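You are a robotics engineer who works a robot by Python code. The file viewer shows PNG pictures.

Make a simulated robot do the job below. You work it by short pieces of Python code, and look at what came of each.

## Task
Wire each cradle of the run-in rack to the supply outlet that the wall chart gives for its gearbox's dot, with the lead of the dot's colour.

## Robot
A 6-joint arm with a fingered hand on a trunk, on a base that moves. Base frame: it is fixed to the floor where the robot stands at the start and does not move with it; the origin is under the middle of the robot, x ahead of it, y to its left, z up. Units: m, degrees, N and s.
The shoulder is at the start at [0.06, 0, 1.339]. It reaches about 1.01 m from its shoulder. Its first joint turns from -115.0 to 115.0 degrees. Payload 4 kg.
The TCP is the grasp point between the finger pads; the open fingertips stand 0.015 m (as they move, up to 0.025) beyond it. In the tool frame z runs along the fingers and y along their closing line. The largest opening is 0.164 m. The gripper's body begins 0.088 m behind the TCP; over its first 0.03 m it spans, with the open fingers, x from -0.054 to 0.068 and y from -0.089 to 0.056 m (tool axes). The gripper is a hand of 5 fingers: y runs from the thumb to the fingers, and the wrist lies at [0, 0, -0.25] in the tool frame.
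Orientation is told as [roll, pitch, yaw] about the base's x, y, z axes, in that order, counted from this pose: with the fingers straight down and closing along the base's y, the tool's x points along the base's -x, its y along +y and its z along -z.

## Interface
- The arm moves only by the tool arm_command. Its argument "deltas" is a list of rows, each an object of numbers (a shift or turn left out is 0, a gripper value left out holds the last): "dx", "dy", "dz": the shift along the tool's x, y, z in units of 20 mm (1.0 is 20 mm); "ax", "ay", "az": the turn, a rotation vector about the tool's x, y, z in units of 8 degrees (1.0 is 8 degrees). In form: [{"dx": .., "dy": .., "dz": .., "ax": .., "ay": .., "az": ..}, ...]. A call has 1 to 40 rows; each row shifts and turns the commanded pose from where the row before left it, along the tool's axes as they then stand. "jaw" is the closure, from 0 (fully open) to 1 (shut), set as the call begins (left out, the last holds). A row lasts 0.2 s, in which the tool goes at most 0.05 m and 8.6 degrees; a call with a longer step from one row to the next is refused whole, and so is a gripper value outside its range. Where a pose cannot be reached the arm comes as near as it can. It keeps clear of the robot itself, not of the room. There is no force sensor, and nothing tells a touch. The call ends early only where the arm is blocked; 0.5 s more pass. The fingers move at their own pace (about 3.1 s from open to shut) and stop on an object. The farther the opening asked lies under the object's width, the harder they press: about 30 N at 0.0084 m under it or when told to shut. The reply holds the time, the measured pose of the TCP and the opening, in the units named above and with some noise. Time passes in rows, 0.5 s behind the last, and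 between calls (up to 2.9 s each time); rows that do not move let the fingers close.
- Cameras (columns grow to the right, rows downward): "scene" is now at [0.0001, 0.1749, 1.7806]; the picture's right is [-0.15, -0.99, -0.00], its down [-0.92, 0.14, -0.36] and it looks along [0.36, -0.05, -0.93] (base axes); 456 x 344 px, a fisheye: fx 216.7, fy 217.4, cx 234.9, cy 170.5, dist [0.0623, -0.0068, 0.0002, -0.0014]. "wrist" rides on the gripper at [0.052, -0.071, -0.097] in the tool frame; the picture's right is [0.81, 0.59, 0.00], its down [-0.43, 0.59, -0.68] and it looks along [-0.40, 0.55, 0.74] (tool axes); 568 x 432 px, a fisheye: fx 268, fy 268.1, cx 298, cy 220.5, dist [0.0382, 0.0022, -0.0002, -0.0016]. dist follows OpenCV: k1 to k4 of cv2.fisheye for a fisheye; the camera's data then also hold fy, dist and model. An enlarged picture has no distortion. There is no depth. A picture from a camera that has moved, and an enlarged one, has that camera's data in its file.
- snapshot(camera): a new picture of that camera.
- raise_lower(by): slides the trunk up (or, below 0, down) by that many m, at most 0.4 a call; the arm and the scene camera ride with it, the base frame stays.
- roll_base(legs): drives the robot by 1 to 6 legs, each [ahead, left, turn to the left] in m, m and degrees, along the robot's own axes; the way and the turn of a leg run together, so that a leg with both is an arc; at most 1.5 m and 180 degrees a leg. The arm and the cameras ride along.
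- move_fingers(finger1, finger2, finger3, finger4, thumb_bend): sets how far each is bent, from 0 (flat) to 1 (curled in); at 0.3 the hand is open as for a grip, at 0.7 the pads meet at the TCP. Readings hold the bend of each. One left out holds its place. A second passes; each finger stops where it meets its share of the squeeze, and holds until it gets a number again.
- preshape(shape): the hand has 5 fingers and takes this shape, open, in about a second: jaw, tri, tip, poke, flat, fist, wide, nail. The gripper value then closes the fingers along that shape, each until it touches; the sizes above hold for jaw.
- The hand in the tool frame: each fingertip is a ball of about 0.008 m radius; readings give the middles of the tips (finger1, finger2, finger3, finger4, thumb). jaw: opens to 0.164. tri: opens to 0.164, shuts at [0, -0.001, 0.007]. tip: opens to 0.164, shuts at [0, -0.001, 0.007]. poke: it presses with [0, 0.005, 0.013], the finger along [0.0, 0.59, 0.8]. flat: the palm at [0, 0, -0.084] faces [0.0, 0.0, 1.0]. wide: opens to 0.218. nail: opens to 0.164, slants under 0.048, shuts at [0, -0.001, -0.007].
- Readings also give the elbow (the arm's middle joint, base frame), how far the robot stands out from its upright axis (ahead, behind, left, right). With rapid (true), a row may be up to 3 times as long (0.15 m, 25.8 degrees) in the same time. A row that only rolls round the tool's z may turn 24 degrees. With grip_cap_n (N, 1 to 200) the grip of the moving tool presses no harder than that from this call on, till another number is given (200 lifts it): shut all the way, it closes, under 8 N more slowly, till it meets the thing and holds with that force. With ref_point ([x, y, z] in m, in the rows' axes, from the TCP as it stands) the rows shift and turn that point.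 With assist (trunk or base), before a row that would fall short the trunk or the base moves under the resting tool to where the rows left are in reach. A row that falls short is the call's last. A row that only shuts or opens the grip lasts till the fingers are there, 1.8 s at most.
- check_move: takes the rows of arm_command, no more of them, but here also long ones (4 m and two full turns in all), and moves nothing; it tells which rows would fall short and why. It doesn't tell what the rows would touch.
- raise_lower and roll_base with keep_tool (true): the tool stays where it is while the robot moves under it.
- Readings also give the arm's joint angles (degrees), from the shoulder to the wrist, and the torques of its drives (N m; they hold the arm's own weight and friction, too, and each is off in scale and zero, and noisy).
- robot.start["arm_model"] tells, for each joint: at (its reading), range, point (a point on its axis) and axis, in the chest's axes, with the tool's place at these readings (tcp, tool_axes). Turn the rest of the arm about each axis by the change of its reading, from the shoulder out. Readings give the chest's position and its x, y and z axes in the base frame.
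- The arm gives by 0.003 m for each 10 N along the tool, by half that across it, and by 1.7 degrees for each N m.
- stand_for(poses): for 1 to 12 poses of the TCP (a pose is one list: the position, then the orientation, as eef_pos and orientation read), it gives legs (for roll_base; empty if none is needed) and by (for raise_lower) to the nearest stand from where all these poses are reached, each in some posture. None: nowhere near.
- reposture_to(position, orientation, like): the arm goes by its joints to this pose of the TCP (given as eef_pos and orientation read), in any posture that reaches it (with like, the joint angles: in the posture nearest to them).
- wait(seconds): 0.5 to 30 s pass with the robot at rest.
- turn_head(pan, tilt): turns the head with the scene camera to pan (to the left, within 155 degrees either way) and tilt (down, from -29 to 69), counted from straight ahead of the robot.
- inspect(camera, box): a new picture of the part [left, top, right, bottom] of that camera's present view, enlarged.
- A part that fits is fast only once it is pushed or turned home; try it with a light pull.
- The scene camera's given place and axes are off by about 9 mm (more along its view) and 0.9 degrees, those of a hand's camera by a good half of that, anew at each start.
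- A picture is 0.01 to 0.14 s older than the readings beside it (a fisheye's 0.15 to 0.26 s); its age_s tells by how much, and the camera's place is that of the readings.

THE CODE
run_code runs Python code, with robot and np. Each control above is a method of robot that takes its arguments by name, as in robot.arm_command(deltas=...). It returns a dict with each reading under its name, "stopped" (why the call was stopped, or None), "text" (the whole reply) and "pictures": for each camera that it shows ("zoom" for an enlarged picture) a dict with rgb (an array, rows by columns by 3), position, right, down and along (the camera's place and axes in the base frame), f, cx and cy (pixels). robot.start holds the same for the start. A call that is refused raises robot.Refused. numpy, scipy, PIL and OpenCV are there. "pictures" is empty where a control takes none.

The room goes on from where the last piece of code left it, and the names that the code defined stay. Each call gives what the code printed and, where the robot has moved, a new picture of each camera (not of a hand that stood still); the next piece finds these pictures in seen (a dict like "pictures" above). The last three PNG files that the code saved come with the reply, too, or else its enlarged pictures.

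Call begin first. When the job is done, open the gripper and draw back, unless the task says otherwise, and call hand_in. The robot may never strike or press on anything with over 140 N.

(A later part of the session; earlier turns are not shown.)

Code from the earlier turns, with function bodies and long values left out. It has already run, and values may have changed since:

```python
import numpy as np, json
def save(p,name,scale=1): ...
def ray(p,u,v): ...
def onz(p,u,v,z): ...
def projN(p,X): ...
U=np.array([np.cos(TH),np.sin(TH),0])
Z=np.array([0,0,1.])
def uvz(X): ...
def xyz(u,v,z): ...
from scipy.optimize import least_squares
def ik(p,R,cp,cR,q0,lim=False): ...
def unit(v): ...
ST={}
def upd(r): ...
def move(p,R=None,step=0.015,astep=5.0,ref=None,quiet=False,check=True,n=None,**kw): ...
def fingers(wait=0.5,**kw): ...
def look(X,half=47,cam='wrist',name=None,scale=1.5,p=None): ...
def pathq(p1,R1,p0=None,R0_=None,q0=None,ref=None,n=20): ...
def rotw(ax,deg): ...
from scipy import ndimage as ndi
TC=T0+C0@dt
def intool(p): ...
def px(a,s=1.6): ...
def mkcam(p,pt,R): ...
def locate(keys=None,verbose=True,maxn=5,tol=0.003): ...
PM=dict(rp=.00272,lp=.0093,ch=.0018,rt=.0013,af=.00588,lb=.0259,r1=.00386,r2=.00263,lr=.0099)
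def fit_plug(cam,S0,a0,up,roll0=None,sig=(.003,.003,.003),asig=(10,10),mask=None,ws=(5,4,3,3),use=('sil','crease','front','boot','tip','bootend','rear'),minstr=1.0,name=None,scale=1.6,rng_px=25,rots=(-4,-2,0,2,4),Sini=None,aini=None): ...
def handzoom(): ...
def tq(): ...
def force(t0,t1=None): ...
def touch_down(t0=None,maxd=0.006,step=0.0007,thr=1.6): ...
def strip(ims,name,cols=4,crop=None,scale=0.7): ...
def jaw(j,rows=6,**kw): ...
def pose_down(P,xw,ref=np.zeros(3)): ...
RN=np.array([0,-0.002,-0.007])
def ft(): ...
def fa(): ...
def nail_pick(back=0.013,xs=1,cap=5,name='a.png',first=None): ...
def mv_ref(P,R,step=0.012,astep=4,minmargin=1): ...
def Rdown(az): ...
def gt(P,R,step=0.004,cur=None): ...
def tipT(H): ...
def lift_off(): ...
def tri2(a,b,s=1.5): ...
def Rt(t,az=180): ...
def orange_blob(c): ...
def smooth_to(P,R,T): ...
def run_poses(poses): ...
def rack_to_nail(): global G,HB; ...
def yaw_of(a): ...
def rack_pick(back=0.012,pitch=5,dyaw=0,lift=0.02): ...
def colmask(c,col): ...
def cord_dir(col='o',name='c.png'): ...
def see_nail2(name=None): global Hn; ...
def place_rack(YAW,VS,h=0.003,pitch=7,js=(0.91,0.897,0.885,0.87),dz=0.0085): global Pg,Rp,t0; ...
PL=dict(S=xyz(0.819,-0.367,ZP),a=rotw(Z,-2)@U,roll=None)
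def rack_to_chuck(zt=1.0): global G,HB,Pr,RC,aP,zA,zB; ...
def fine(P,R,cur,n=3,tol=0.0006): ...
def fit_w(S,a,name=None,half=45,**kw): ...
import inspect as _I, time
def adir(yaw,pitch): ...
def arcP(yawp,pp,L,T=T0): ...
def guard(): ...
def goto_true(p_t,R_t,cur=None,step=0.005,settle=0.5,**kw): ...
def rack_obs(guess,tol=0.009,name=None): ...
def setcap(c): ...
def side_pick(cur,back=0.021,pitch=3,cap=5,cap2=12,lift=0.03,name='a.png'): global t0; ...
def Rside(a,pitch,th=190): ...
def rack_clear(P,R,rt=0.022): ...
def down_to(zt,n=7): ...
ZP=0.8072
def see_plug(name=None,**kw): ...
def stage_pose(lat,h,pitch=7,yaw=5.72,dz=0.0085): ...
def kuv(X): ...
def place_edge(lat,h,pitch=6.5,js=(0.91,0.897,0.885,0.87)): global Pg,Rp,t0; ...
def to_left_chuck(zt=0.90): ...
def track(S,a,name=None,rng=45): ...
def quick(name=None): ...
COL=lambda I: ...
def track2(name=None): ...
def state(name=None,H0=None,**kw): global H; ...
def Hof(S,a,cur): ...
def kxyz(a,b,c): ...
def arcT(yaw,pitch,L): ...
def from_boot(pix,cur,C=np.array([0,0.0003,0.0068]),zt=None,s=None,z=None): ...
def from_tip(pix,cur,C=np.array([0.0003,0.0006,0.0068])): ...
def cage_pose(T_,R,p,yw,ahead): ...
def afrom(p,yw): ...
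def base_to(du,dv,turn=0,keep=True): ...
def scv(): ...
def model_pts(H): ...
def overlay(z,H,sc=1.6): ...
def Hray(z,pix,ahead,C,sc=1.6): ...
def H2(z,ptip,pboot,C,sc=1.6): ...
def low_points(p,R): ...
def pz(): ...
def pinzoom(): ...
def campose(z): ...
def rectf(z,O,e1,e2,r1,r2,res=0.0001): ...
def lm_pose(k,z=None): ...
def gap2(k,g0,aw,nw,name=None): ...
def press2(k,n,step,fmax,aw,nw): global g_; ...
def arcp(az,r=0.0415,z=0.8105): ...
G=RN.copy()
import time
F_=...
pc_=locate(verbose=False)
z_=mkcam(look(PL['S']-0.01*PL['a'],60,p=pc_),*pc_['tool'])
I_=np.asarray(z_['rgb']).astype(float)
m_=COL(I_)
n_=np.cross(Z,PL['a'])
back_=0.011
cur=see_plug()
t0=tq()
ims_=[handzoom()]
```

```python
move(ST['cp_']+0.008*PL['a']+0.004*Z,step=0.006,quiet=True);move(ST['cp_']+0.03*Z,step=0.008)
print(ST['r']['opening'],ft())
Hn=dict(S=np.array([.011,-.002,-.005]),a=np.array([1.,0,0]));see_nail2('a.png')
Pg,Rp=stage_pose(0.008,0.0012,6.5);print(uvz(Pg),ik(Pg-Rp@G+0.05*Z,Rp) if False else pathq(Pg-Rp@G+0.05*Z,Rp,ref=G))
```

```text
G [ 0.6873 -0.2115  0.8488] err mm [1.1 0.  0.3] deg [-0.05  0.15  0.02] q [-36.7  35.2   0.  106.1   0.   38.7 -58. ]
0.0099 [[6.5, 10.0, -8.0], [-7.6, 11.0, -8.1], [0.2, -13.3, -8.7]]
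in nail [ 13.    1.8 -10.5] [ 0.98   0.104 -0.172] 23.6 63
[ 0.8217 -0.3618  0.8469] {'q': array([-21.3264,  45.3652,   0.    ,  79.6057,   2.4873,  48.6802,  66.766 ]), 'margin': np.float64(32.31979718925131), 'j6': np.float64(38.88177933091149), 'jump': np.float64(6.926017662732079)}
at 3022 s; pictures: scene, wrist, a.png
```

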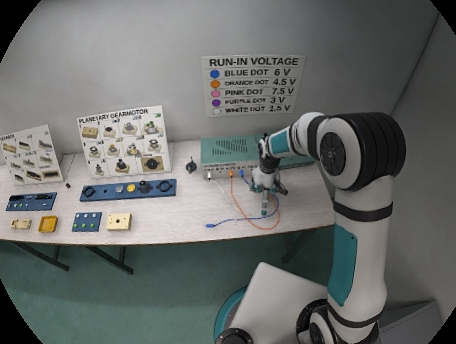

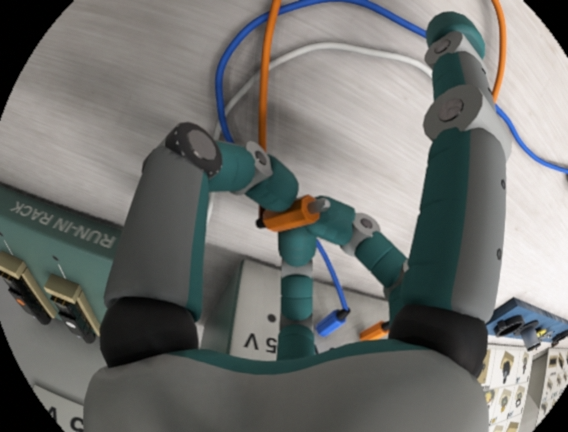

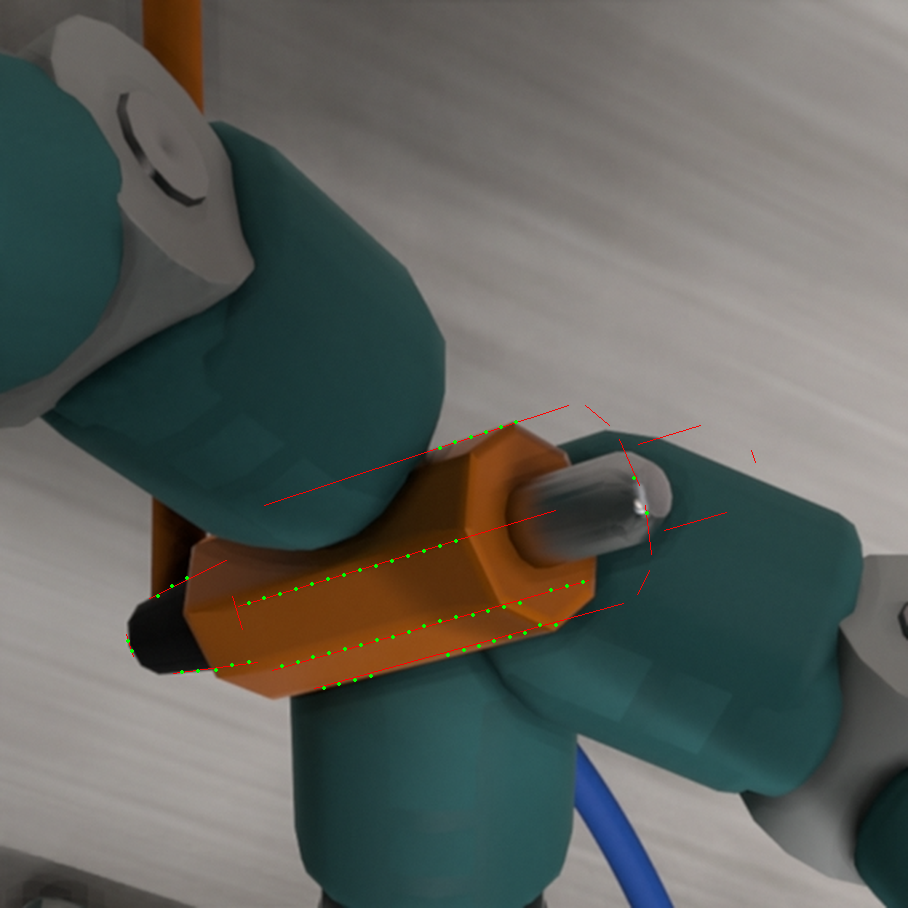

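```python
def see_nail3(name='a.png',S0=(.011,-.002,-.006)):
    global Hn
    z2=intool(handzoom());best=None
    for dx in (-.002,0,.002):
      for az in (0,-.08,-.16):
        for ay in (-.08,0.,.08):
            h=fit_plug(z2,np.array(S0)+[dx,0,0],unit([1,ay,az]),np.array([0,0,-1.]),None,sig=(.002,.002,.002),asig=(5,5),rng_px=25,rots=(-3,0,3))
            if best is None or h['score']>best['score']: best=h
    Hn=fit_plug(z2,best['S'],best['a'],np.array([0,0,-1.]),best['roll'],name=name,sig=(.002,.002,.002),asig=(5,5),rng_px=4,rots=(0,))
    print('in nail',(Hn['S']*1000).round(1),Hn['a'].round(3),Hn['score'],Hn['n'])
t_=time.time();see_nail3();print(time.time()-t_)
```

```text
in nail [ 8.2  0.7 -7.9] [ 0.973  0.079 -0.218] 24.5 50
100.24628233909607
at 3022 s; pictures: a.png
```

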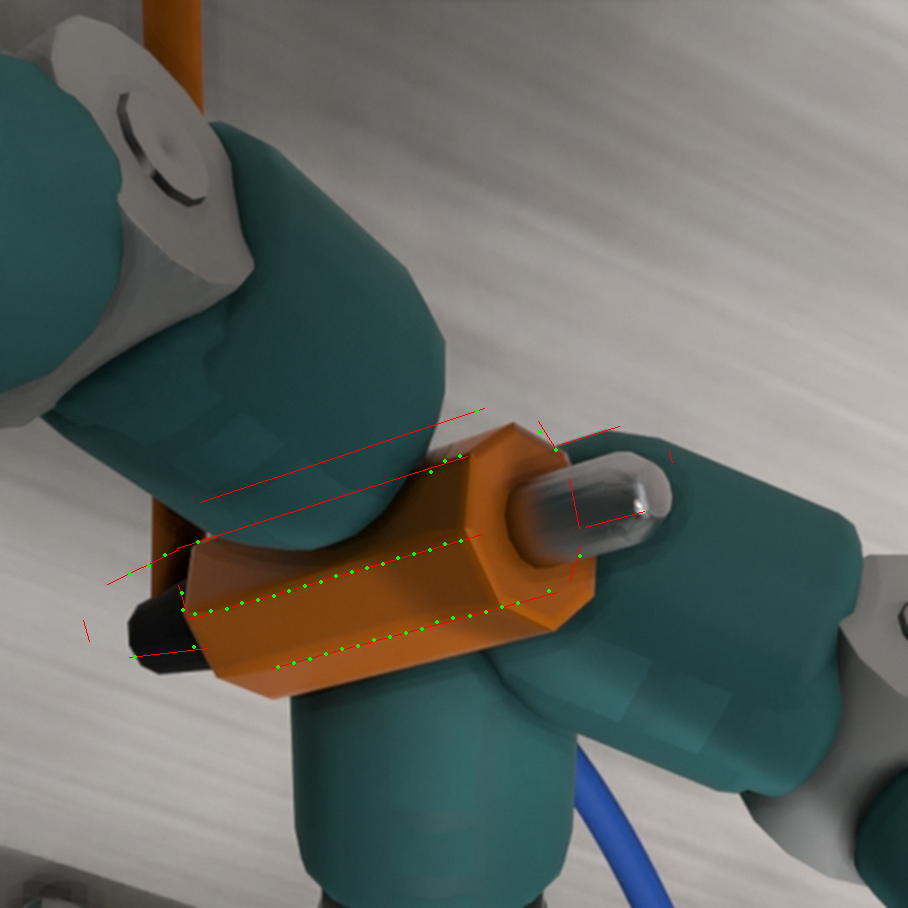

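```python
def H3(z,ptip,pboot,C,sc=1.6,x0=(0.11,0.14)):
    o,d1=ray(z,*px(ptip,sc));o,d2=ray(z,*px(pboot,sc))
    def f(x):
        T_=o+x[0]*d1;E=o+x[1]*d2;a=unit(T_-E);w=C-E;return np.r_[(np.linalg.norm(T_-E)-0.0451)*10,w-(w@a)*a]
    x=least_squares(f,x0).x;T_=o+x[0]*d1;E=o+x[1]*d2;a=unit(T_-E);S=T_-0.0093*a
    print('S',(S*1000).round(1),a.round(3),'miss',(f(x)[1:]*1000).round(1));return dict(S=S,a=a,roll=None)
z_=intool(handzoom());H_=H3(z_,(650,495),(155,635),np.array([0,-.0015,-.006]))
h_=fit_plug(z_,H_['S'],H_['a'],np.array([0,0,-1.]),None,name='b.png',sig=(.002,.002,.002),asig=(4,4),rng_px=5,rots=(0,));print(h_)
overlay(z_,H_).save('a.png')
```

```text
S [  8.    0.4 -11. ] [ 0.938 -0.032 -0.346] miss [ 0.6 -2.2  1.9]
{'S': array([ 0.0091, -0.0002, -0.0119]), 'a': array([ 0.9452, -0.0268, -0.3255]), 'roll': np.float64(-0.3989638533392504), 'score': 22.5, 'n': 57, 'dx': array([ 1.3834,  0.3928, -0.578 ]), 'dang': array([-1.2421,  0.3274])}
at 3022 s; pictures: b.png, a.png
```

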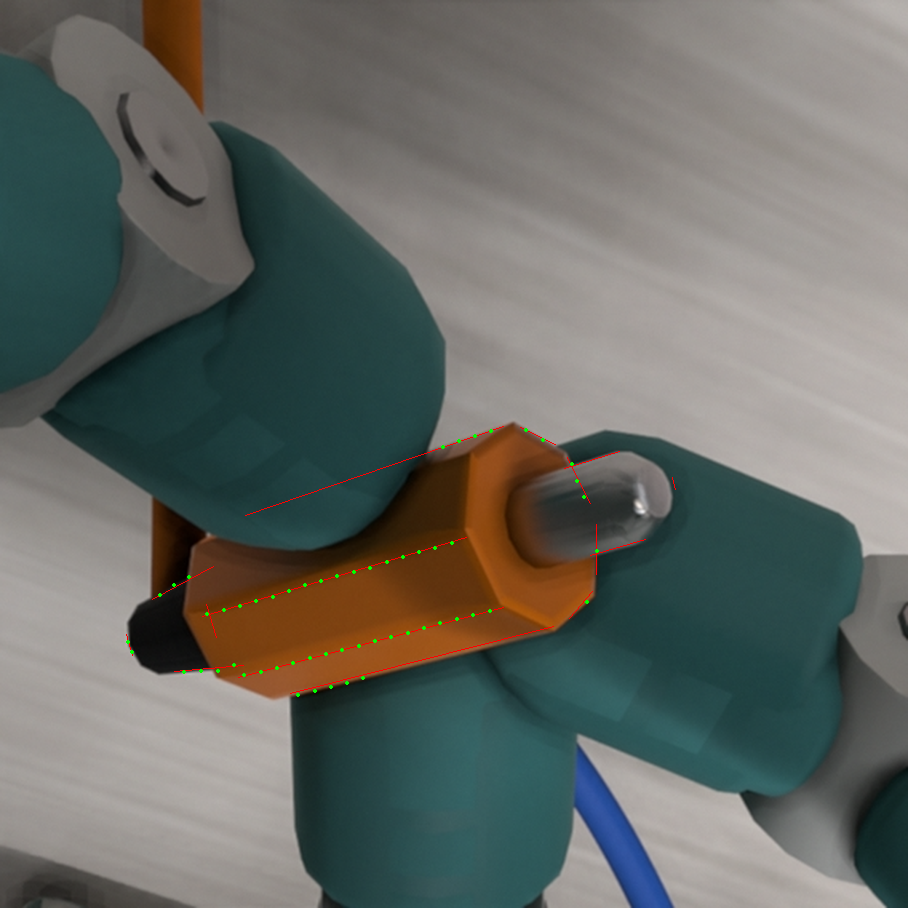

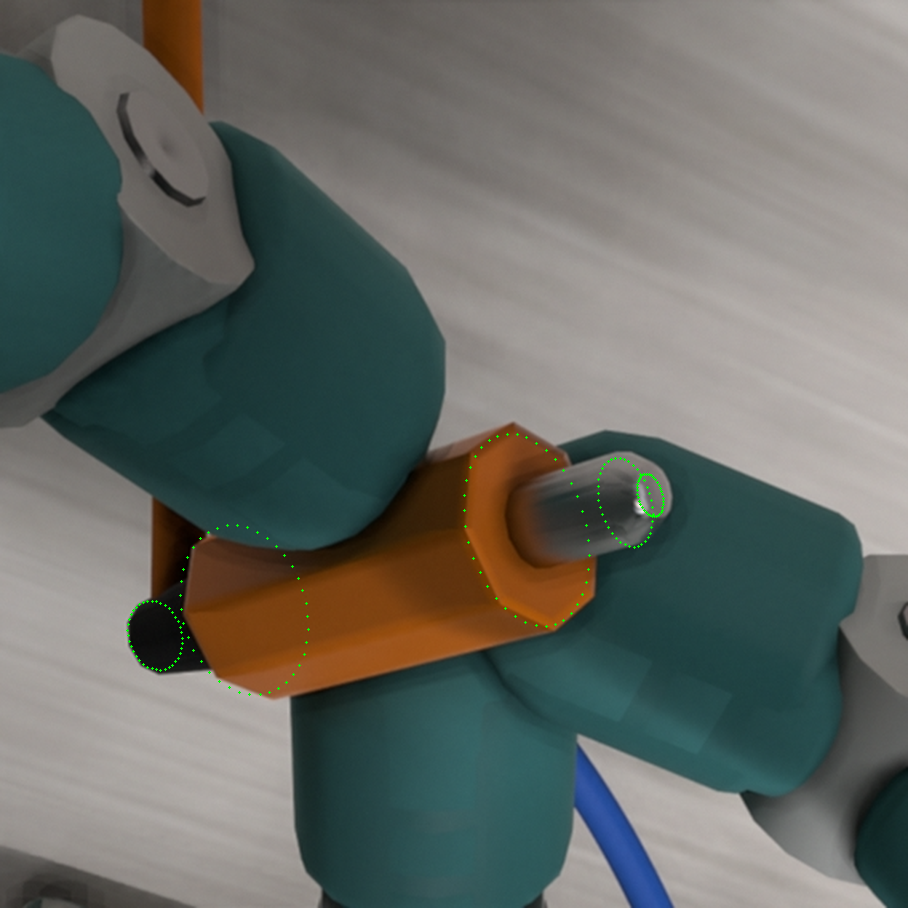

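```python
Hn=h_
print({k_:np.round(np.array(v_)*1000,1).tolist() if np.ndim(v_) else v_ for k_,v_ in ST['r'].items() if 'finger' in k_ or 'tip' in k_ or 'thumb' in k_} if False else [k_ for k_ in ST['r']])
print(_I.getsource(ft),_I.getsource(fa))
mv_ref(xyz(0.68,-0.30,0.885),Rdown(140),step=0.012,astep=4)
mv_ref(xyz(0.70,-0.34,0.885),Rdown(60),step=0.012,astep=5)
mv_ref(xyz(0.705,-0.34,0.86),Rdown(-20),step=0.012,astep=5)
upd(robot.wait(seconds=1));print(fa())
```

```text
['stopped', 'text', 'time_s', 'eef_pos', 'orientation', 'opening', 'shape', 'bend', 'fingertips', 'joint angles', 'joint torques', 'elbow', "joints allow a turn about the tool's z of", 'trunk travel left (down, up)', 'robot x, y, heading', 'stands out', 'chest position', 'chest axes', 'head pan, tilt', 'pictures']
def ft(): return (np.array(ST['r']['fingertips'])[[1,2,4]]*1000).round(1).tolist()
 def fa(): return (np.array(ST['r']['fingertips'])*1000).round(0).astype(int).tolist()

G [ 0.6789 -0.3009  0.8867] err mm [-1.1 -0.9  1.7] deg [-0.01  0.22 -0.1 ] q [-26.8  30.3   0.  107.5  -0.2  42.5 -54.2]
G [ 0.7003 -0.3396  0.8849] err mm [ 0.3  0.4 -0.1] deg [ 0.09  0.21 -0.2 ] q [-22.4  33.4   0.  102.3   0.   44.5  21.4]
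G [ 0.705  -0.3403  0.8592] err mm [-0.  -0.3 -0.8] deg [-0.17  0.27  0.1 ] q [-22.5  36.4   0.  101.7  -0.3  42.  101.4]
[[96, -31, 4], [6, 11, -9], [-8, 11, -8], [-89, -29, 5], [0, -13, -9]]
at 3032 s; pictures: scene, wrist
```

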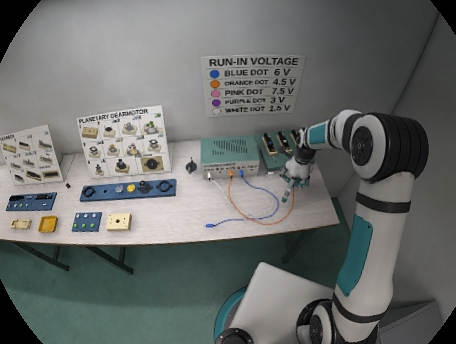

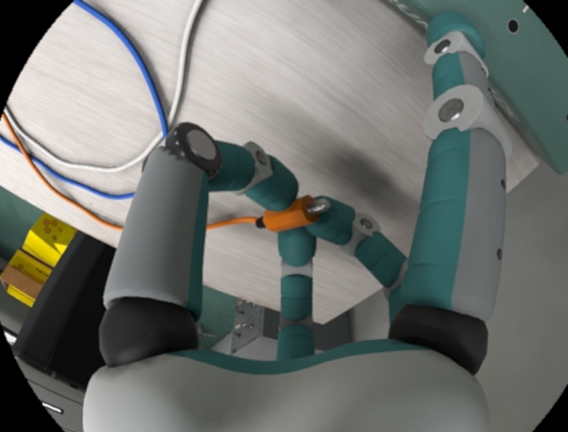

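```python
mv_ref(xyz(0.678,-0.335,0.86),Rdown(-20),step=0.01)
mv_ref(xyz(0.678,-0.335,0.825),Rdown(-20),step=0.008)
print(ST['r']['bend'],ST['r']['opening']);ims_=[handzoom()]
fingers(finger1=0.05,finger4=0.05);print(ST['r']['bend'],ST['r']['opening'],fa());ims_.append(handzoom());strip(ims_,'a.png')
```

```text
G [ 0.6781 -0.3345  0.86  ] err mm [0.1 0.5 0. ] deg [ 0.13  0.15 -0.2 ] q [-22.4  33.2   0.  107.5   0.3  39.3 101.2]
G [ 0.6795 -0.3335  0.8238] err mm [ 1.5  1.5 -1.2] deg [0.06 0.08 0.  ] q [-22.6  37.4   0.  107.1   0.1  35.6 101.4]
[0.21, 0.74, 0.73, 0.27, 0.62] 0.0099
[0.17, 0.74, 0.73, 0.17, 0.62] 0.088 [[101, -33, -1], [6, 11, -9], [-8, 11, -8], [-100, -34, -2], [0, -13, -9]]
at 3036 s; pictures: scene, wrist, a.png
```

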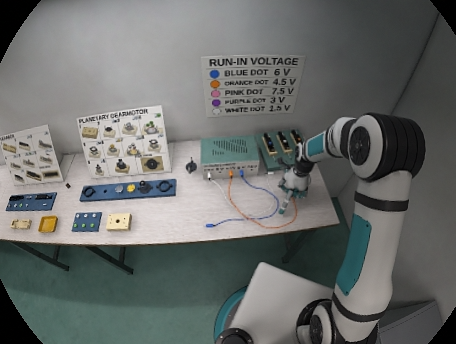

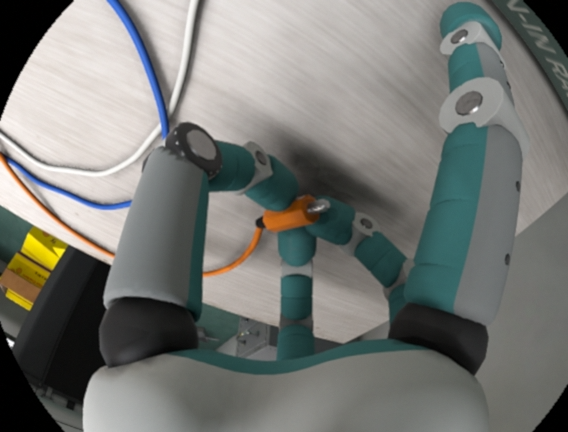

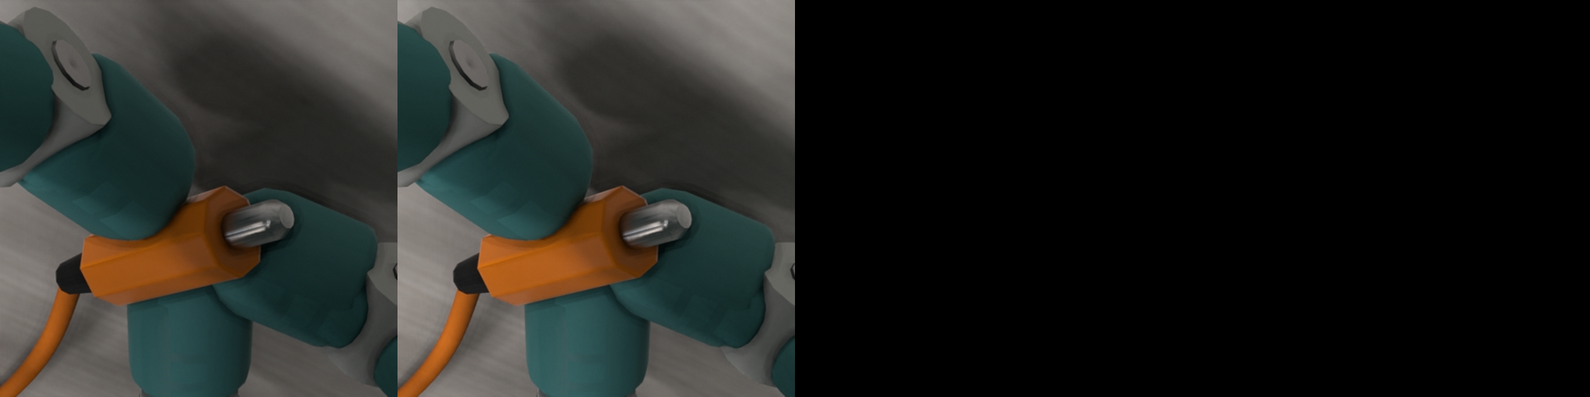

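```python
upd(robot.wait(seconds=2));print(ST['r']['bend'],fa())
t0=tq();move(ST['cp_']-0.008*Z,step=0.004);print(force(t0).round(1))
touch_down(t0,maxd=0.007,step=0.0015,thr=1.5);ims_=[handzoom()]
for j_ in (0.9,0.87):
    jaw(j_,4);upd(robot.wait(seconds=0.5));ims_.append(handzoom());print(fa(),force(t0).round(1))
jaw(0.85,3,grip_cap_n=200);lift_off();move(ST['cp_']+0.02*Z);ims_.append(handzoom());strip(ims_,'a.png')
```

```text
[0.17, 0.74, 0.73, 0.17, 0.62] [[101, -33, -1], [6, 11, -9], [-8, 11, -8], [-101, -33, -2], [0, -13, -9]]
G [ 0.6785 -0.3327  0.8161] err mm [ 0.5  2.3 -0.9] deg [0.06 0.08 0.  ] q [-22.6  38.3   0.  106.8   0.1  34.8 101.4]
[-0.3 -0.1  0.2]
1.5 cmd z 0.8155 [ 0.6779 -0.3343  0.8156] [-0.4  0.1  0.5] [ 0.09  0.04 -0.11]
3.0 cmd z 0.8140 [ 0.6769 -0.3346  0.8134] [ 0.3 -0.2 -0.9] [-0.53  0.05  0.06]
4.5 cmd z 0.8125 [ 0.678  -0.335   0.8128] [-0.4 -0.7  0.6] [-0.28  0.12 -0.09]
6.0 cmd z 0.8110 [ 0.6792 -0.3361  0.8114] [-0.   0.6  1.9] [ 0.62 -0.09 -0.04]
[[103, -34, -3], [8, 12, -8], [-8, 14, -8], [-105, -33, -5], [0, -15, -8]] [-0.1 -0.2  1. ]
[[103, -33, -3], [11, 14, -8], [-10, 16, -7], [-105, -33, -5], [0, -18, -7]] [0.3 0.4 0.7]
G [ 0.6789 -0.335   0.8485] err mm [ 0.9 -0.  -0.5] deg [0.06 0.08 0.  ] q [-22.5  34.6   0.  107.3   0.1  38.1 101.3]
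at 3050 s; pictures: scene, wrist, a.png
```

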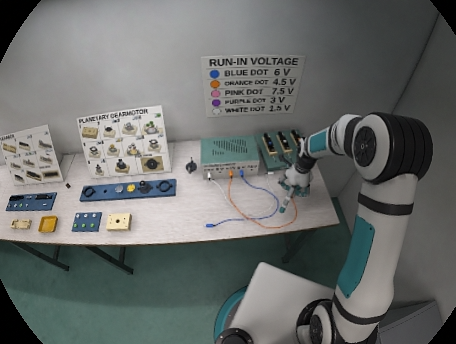

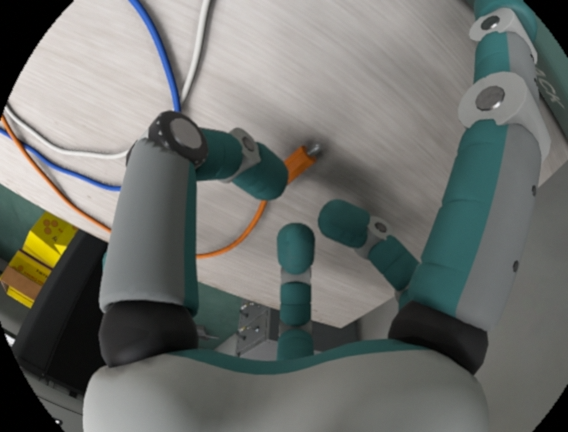

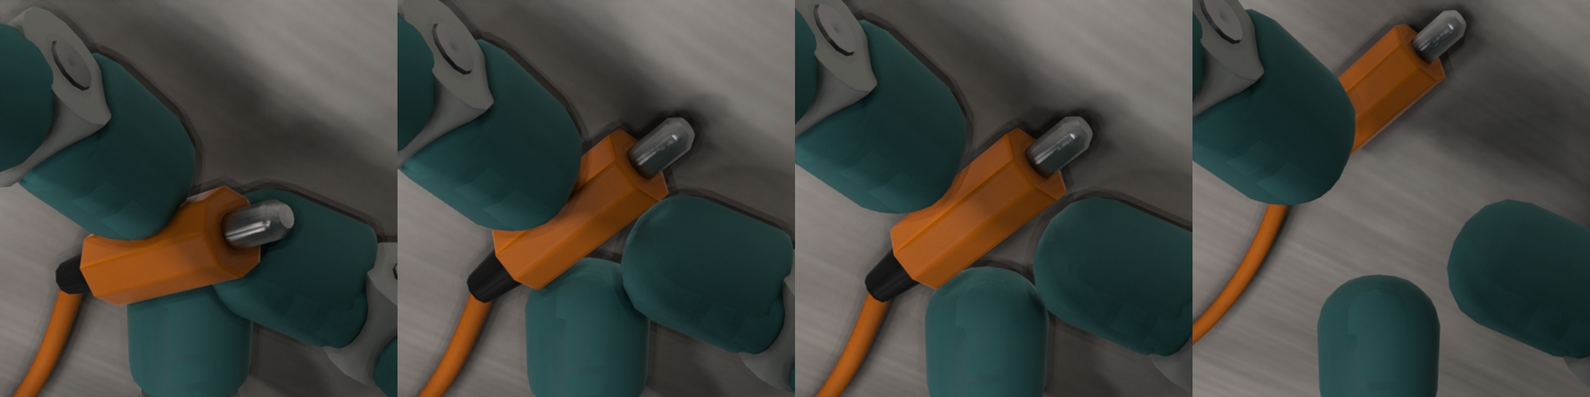

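```python
def cord_pts(z,E,a,rmin=0.004,rmax=0.05,zc=0.805):
    """centre pixels of the cord behind the boot end E"""
    I=np.asarray(z['rgb']).astype(float);m=ndi.binary_opening(COL(I),iterations=2);yy,xx=np.nonzero(m)
    o=z['position'];D=((xx-z['cx'])/z['f'])[:,None]*z['right']+((yy-z['cy'])/z['f'])[:,None]*z['down']+z['along']
    X=o+D*((zc-o[2])/D[:,2])[:,None];d=X-E;d[:,2]=0;r=np.linalg.norm(d,axis=1);ok=(d@a<0.002)
    out=[]
    for rr in np.arange(rmin,rmax,0.004):
        s=ok&(np.abs(r-rr)<0.001)
        if s.sum()>30: out.append((rr,xx[s].mean(),yy[s].mean(),X[s].mean(0)))
    return out
mv_ref(xyz(0.655,-0.315,0.85),Rdown(-20),step=0.01);upd(robot.wait(seconds=0.5))
F_=fit_w(xyz(0.689,-0.339,ZP),rotw(Z,-15)@U,'a.png',half=60,sig=(.004,.0003,.004),asig=(1.5,8),rng_px=45,rots=(-12,-8,-4,0,4,8,12))
E_=F_['S']-0.0358*F_['a'];pc_=locate();zA_=mkcam(look(E_-0.015*F_['a'],60,p=pc_),*pc_['tool']);save(zA_,'b.png',1.5)
for c_ in cord_pts(zA_,E_,F_['a']): print(round(c_[0],3),uvz(c_[3]))
print(uvz(E_))
```

```text
G [ 0.6561 -0.3154  0.8506] err mm [ 1.1 -0.4  0.6] deg [0. 0. 0.] q [-24.4  31.6   0.  112.4   0.   35.9 103.2]
S [ 690.1 -338.9  807.2] [ 0.9817 -0.1905  0.0018] rear [ 664.7 -333.9  807.2] 55.3 87
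locate [] corr mm [0. 0. 0.] deg [0. 0. 0.] res None
0.004 [ 0.6514 -0.3339  0.805 ]
0.008 [ 0.6477 -0.3351  0.805 ]
0.012 [ 0.6437 -0.336   0.805 ]
0.016 [ 0.6397 -0.3368  0.805 ]
0.02 [ 0.6357 -0.3375  0.805 ]
0.024 [ 0.6317 -0.3381  0.805 ]
0.028 [ 0.6277 -0.3385  0.805 ]
0.032 [ 0.6237 -0.3388  0.805 ]
0.036 [ 0.6196 -0.339   0.805 ]
0.04 [ 0.6156 -0.339   0.805 ]
0.044 [ 0.6115 -0.339   0.805 ]
0.048 [ 0.6074 -0.3388  0.805 ]
[ 0.6549 -0.332   0.8072]
at 3052 s; pictures: scene, wrist, a.png, b.png
```

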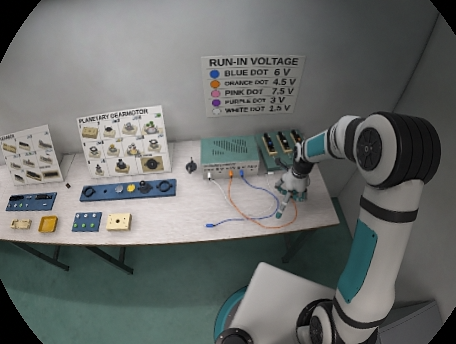

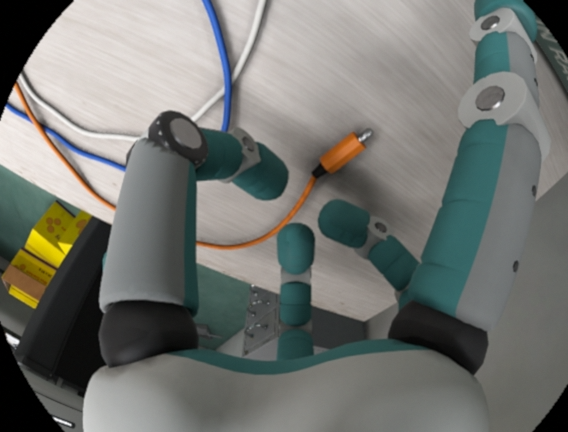

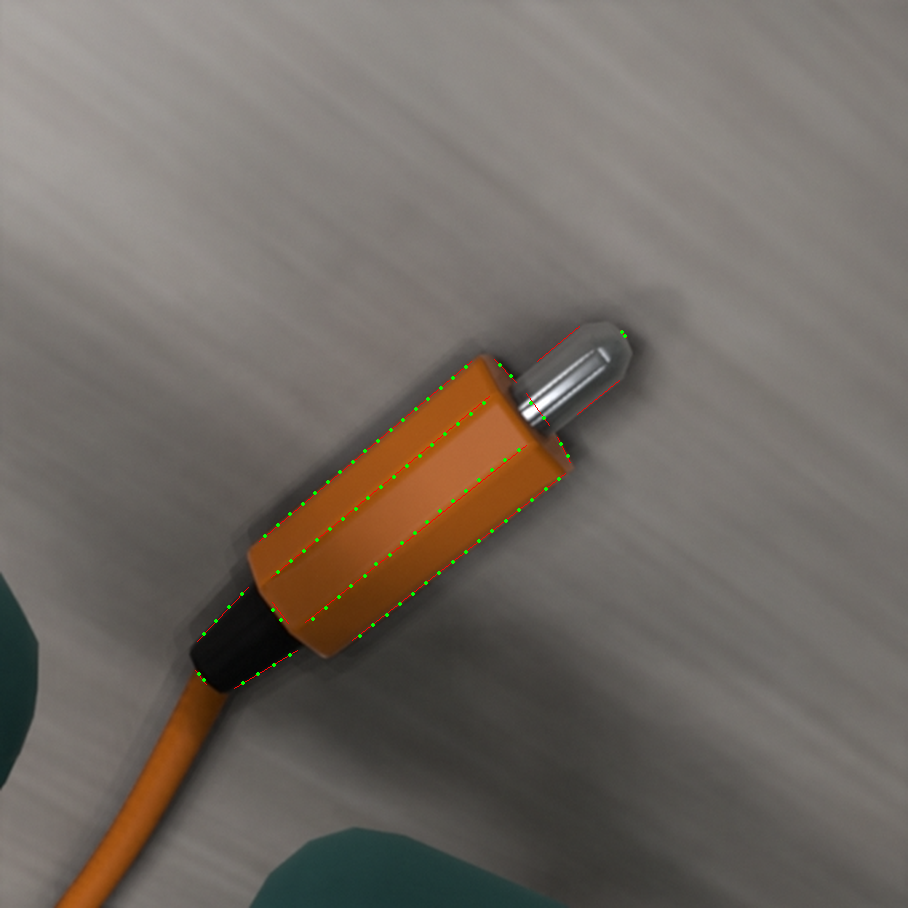

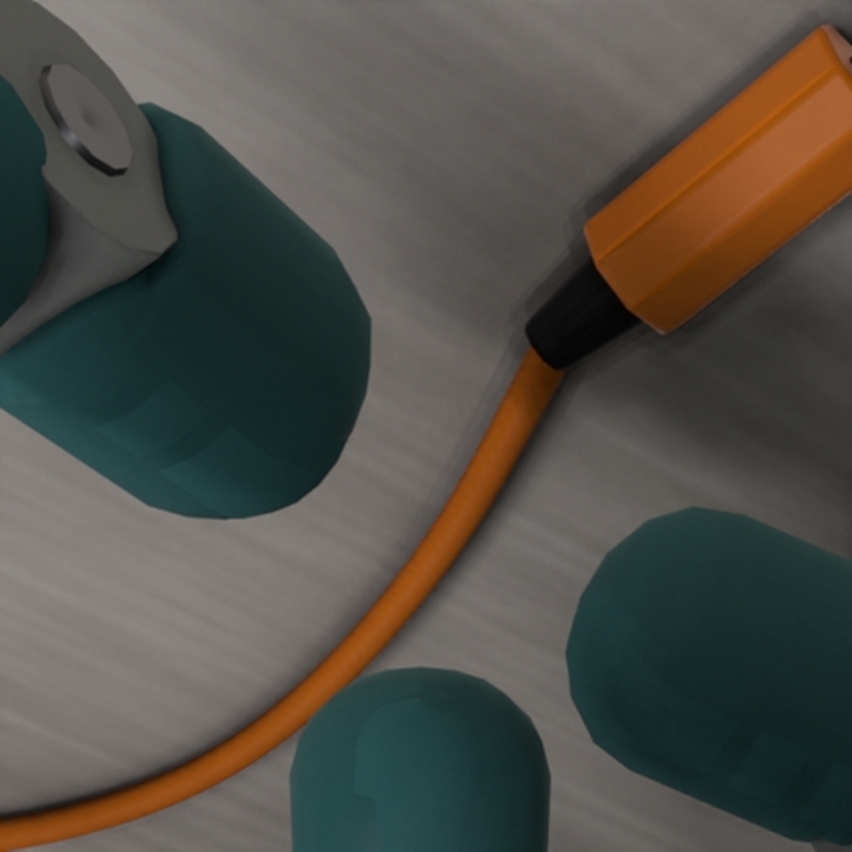

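```python
PL.update(S=F_['S'],a=unit([F_['a'][0],F_['a'][1],0]),roll=None)
Pc_=xyz(0.6385,-0.3368,ZP);Rc_=Rdown(11)
jaw(0.89,3);mv_ref(Pc_+0.03*Z,Rc_,step=0.008);upd(robot.wait(seconds=0.5))
cur=gt(Pc_+0.012*Z,Rc_,step=0.005);ims_=[handzoom()]
cur=gt(Pc_+0.004*Z,Rc_,step=0.004,cur=cur);ims_.append(handzoom());print(fa())
t0=tq();touch_down(t0,maxd=0.006,step=0.001,thr=1.8);ims_.append(handzoom());strip(ims_,'a.png')
```

```text
G [ 0.6392 -0.3365  0.8367] err mm [ 0.7  0.3 -0.5] deg [ 0.02  0.1  -0.3 ] q [-21.6  31.9   0.  114.7  -0.3  33.4  70. ]
ring [ 638.5 -336.2  818.9] want [ 638.5 -336.8  819.2]
ring [ 639.6 -337.5  811.9] want [ 638.5 -336.8  811.2]
[[113, -37, -12], [10, 13, -7], [-11, 13, -7], [-111, -36, -9], [0, -17, -8]]
1.0 cmd z 0.8105 [ 0.6389 -0.3368  0.8111] [-0.5  0.   0.4] [ 0.13 -0.01 -0.12]
2.0 cmd z 0.8095 [ 0.6395 -0.3385  0.8093] [-0.5  0.4  1.4] [ 0.31 -0.08 -0.14]
3.0 cmd z 0.8085 [ 0.6384 -0.3369  0.8083] [-0.5  0.3  0.5] [ 0.25 -0.06 -0.12]
4.0 cmd z 0.8075 [ 0.6385 -0.3368  0.8084] [-0.2 -0.1 -0.1] [-0.42  0.02 -0.06]
5.0 cmd z 0.8065 [ 0.6385 -0.3373  0.8078] [-0.2  1.   1.3] [ 0.53 -0.1  -0.08]
6.0 cmd z 0.8055 [ 0.6389 -0.3377  0.8068] [-0.6 -0.2  3.8] [ 1.76  0.02 -0.13]
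at 3061 s; pictures: scene, wrist, a.png
```

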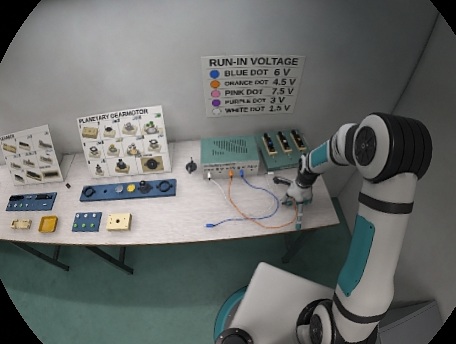

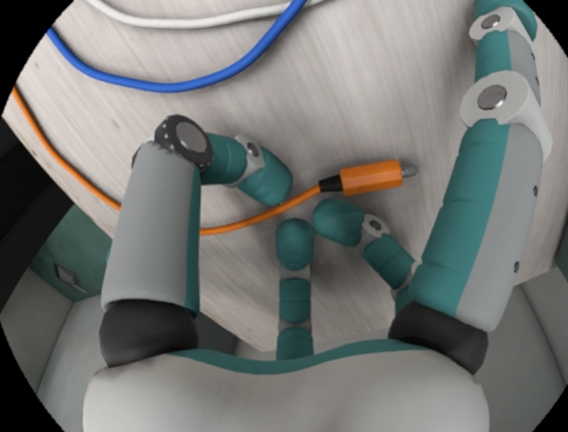

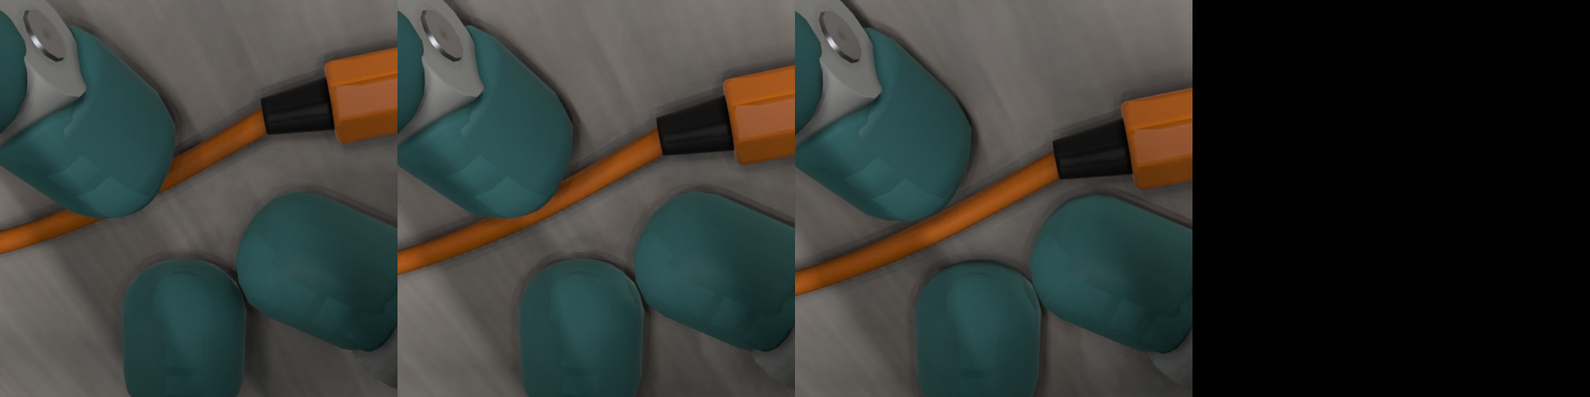

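```python
ims_=[];jaw(1.0,6,grip_cap_n=5);upd(robot.wait(seconds=0.5));print(ST['r']['opening'],fa(),force(t0).round(1));ims_.append(handzoom())
move(ST['cp_']+0.006*Z,step=0.003,quiet=True);ims_.append(handzoom());print(ST['r']['opening'],fa())
move(ST['cp_']+0.008*Z,step=0.004,quiet=True);ims_.append(handzoom());print(ST['r']['opening'],fa());strip(ims_,'a.png')
```

```text
0.0 [[104, -34, -3], [6, 6, -6], [-6, 6, -6], [-105, -34, -4], [0, -7, -6]] [ 0.  -0.4  9.8]
0.0 [[101, -34, -1], [6, 6, -6], [-6, 6, -6], [-102, -34, -1], [0, -7, -6]]
0.0 [[94, -30, 2], [6, 6, -6], [-6, 6, -6], [-100, -33, 1], [0, -7, -6]]
at 3065 s; pictures: scene, wrist, a.png
```

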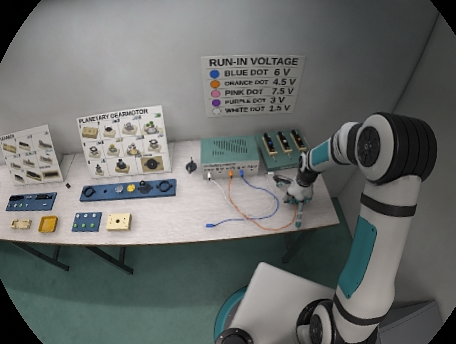

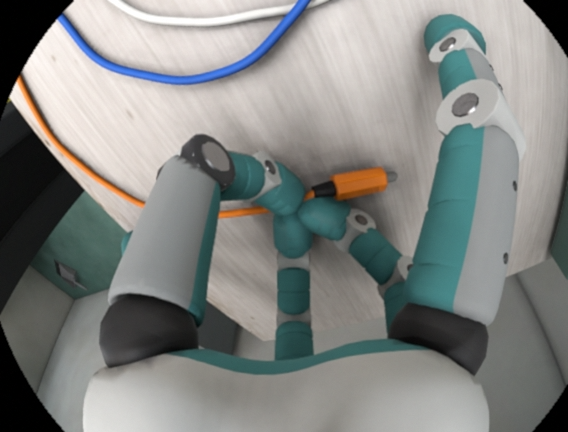

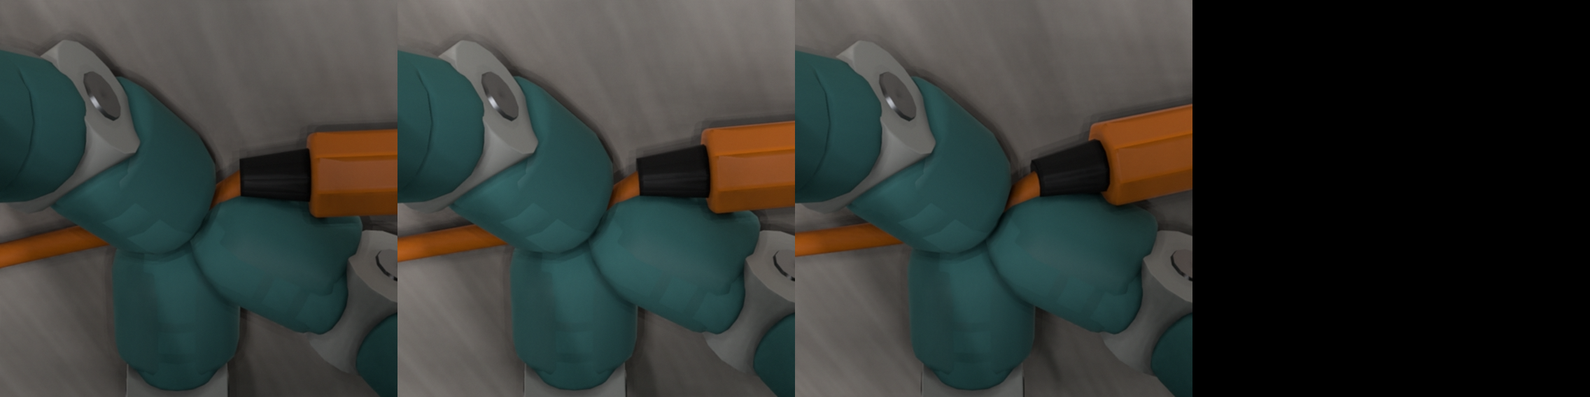

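```python
ims_=[];ax_=ST['cR_'][:,0].copy()
for dz_,dx_ in ((0.01,0.004),(0.01,0.008),(0.008,0.012),(0.008,0.012)):
    move(ST['cp_']+dz_*Z+dx_*ax_,step=0.003,quiet=True);upd(robot.wait(seconds=0.5));ims_.append(robot.inspect(camera='wrist',box=[250,90,410,250])['pictures']['zoom'])
print(uvz(ST['p']),fa());strip(ims_,'a.png')
```

```text
[ 0.6751 -0.3313  0.8482] [[92, -30, 3], [6, 6, -6], [-6, 6, -6], [-100, -33, 1], [0, -7, -6]]
at 3073 s; pictures: scene, wrist, a.png
```

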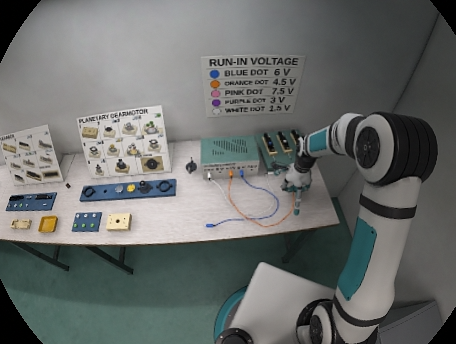

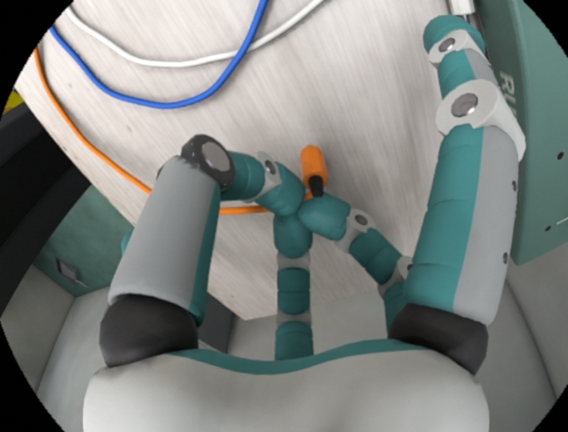

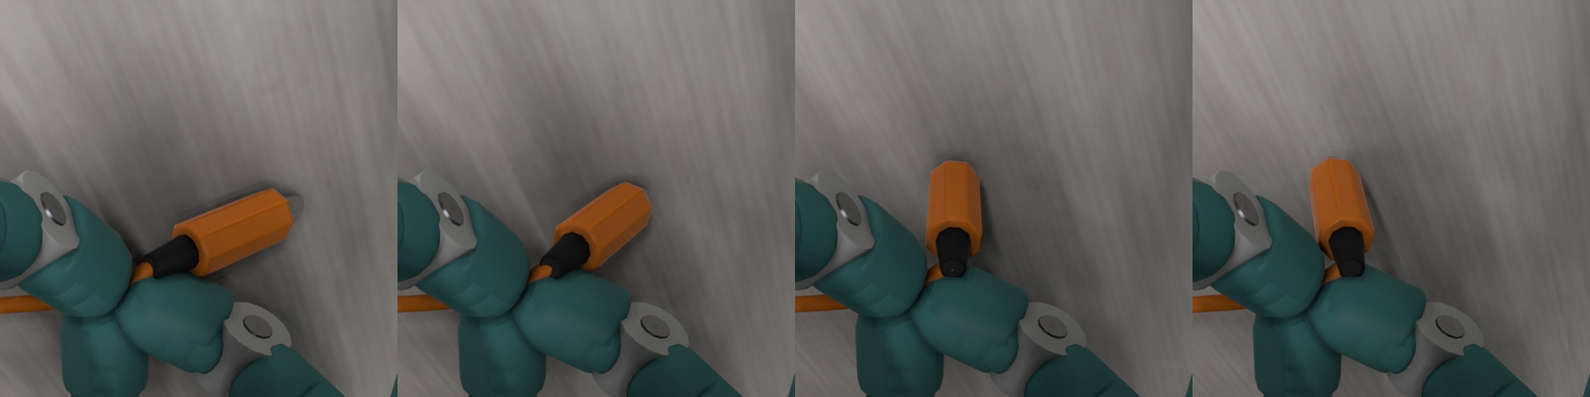

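```python
print(PM)
move(ST['cp_']+0.01*Z,step=0.003,quiet=True);upd(robot.wait(seconds=2))
HB2=[270,125,360,215]
z_=intool(robot.inspect(camera='wrist',box=HB2)['pictures']['zoom']);save(z_,'a.png',1.6)
```

```text
{'rp': 0.00272, 'lp': 0.0093, 'ch': 0.0018, 'rt': 0.0013, 'af': 0.00588, 'lb': 0.0259, 'r1': 0.00386, 'r2': 0.00263, 'lr': 0.0099}
at 3079 s; pictures: scene, wrist, a.png
```

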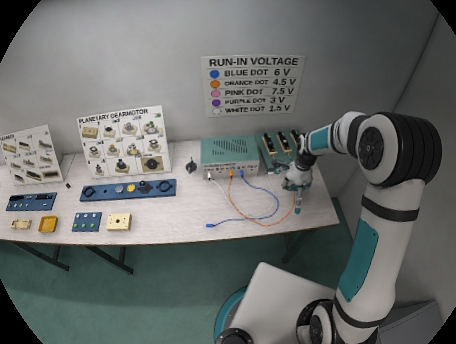

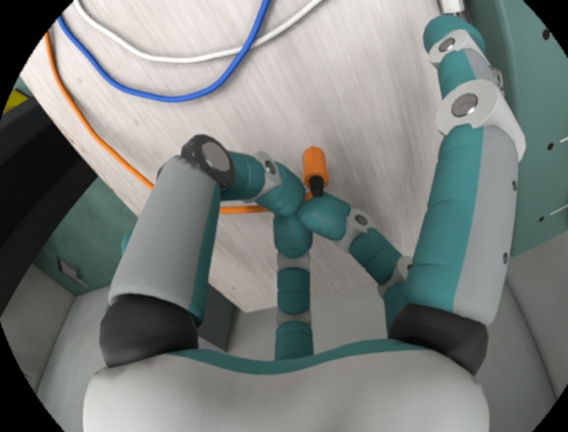

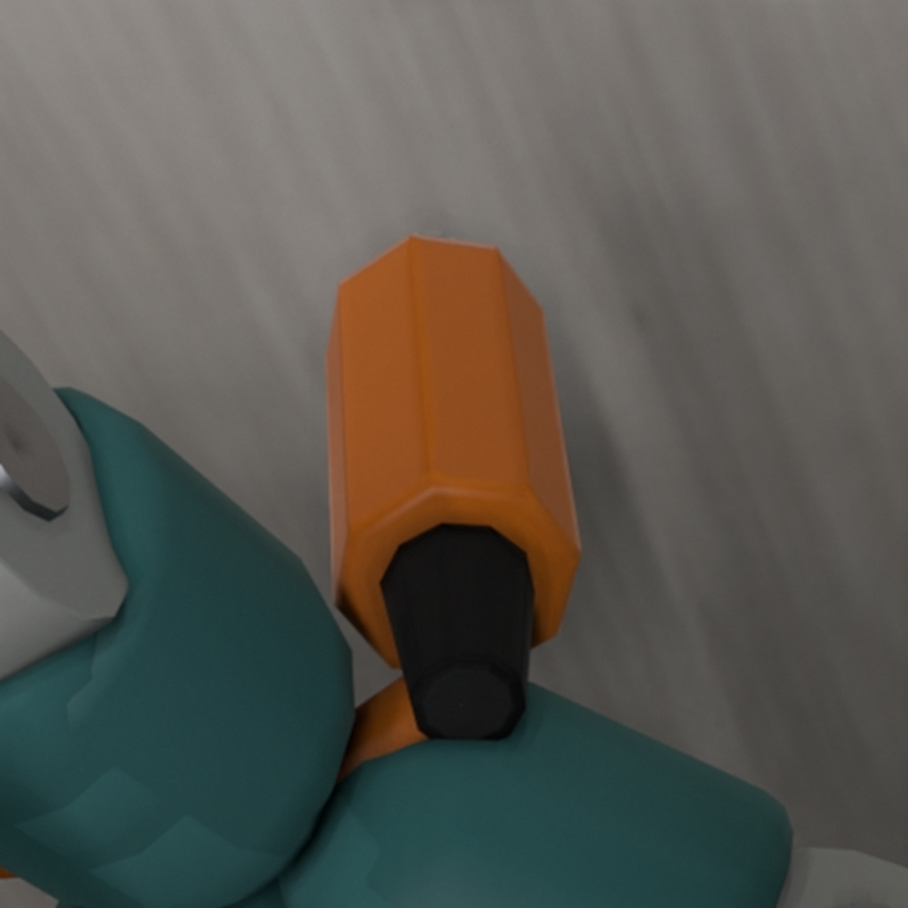

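```python
def see_hang(name='a.png',rng=25,asig=(2,2),sig=(.003,.002,.002),a0=None):
    global Hh
    z=intool(robot.inspect(camera='wrist',box=HB2)['pictures']['zoom']);a=ST['R'].T@(-Z) if a0 is None else a0
    E=Hh['S']-0.0358*Hh['a'];up=unit(np.array([TC[0],TC[1],0]))
    Hh=fit_plug(z,E+0.0358*a,a,up,None,name=name,sig=sig,asig=asig,rng_px=rng,rots=(-3,0,3))
    aw=ST['R']@Hh['a'];print('hang: tip',(tipT(Hh)*1000).round(1),'boot',((Hh['S']-0.0358*Hh['a'])*1000).round(1),'lean',np.degrees(uvz(aw)[:2]).round(1),Hh['score'],Hh['n']);return Hh
o_,d_=ray(z_,*px((468,700)));a_=ST['R'].T@(-Z)
for zz_ in (-.008,-.006,-.004,-.002,0):
    E_=o_+d_*(zz_-o_[2])/d_[2];print((E_*1000).round(1),(projN(z_,np.array([E_+0.0451*a_,E_+0.0358*a_]))+.5)*1.6)
E_=o_+d_*(-.004-o_[2])/d_[2];Hh=dict(S=E_+0.0358*a_,a=a_);see_hang();overlay(z_,Hh).save('b.png')
```

```text
[14.3 -3.1 -8. ] [[424.4609 244.1109]
 [431.8915 321.1162]]
[13.6 -1.8 -6. ] [[425.1686 251.4449]
 [432.5071 327.4958]]
[12.9 -0.5 -4. ] [[425.8539 258.547 ]
 [433.1023 333.6644]]
[12.2  0.8 -2. ] [[426.5179 265.4278]
 [433.6782 339.6323]]
[11.5  2.1  0. ] [[427.1615 272.0977]
 [434.2356 345.4091]]
hang: tip [13.5 -1.7 38.3] boot [13.8 -2.  -6.8] lean [-0.1 -0.6] 43.7 63
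at 3079 s; pictures: a.png, b.png
```

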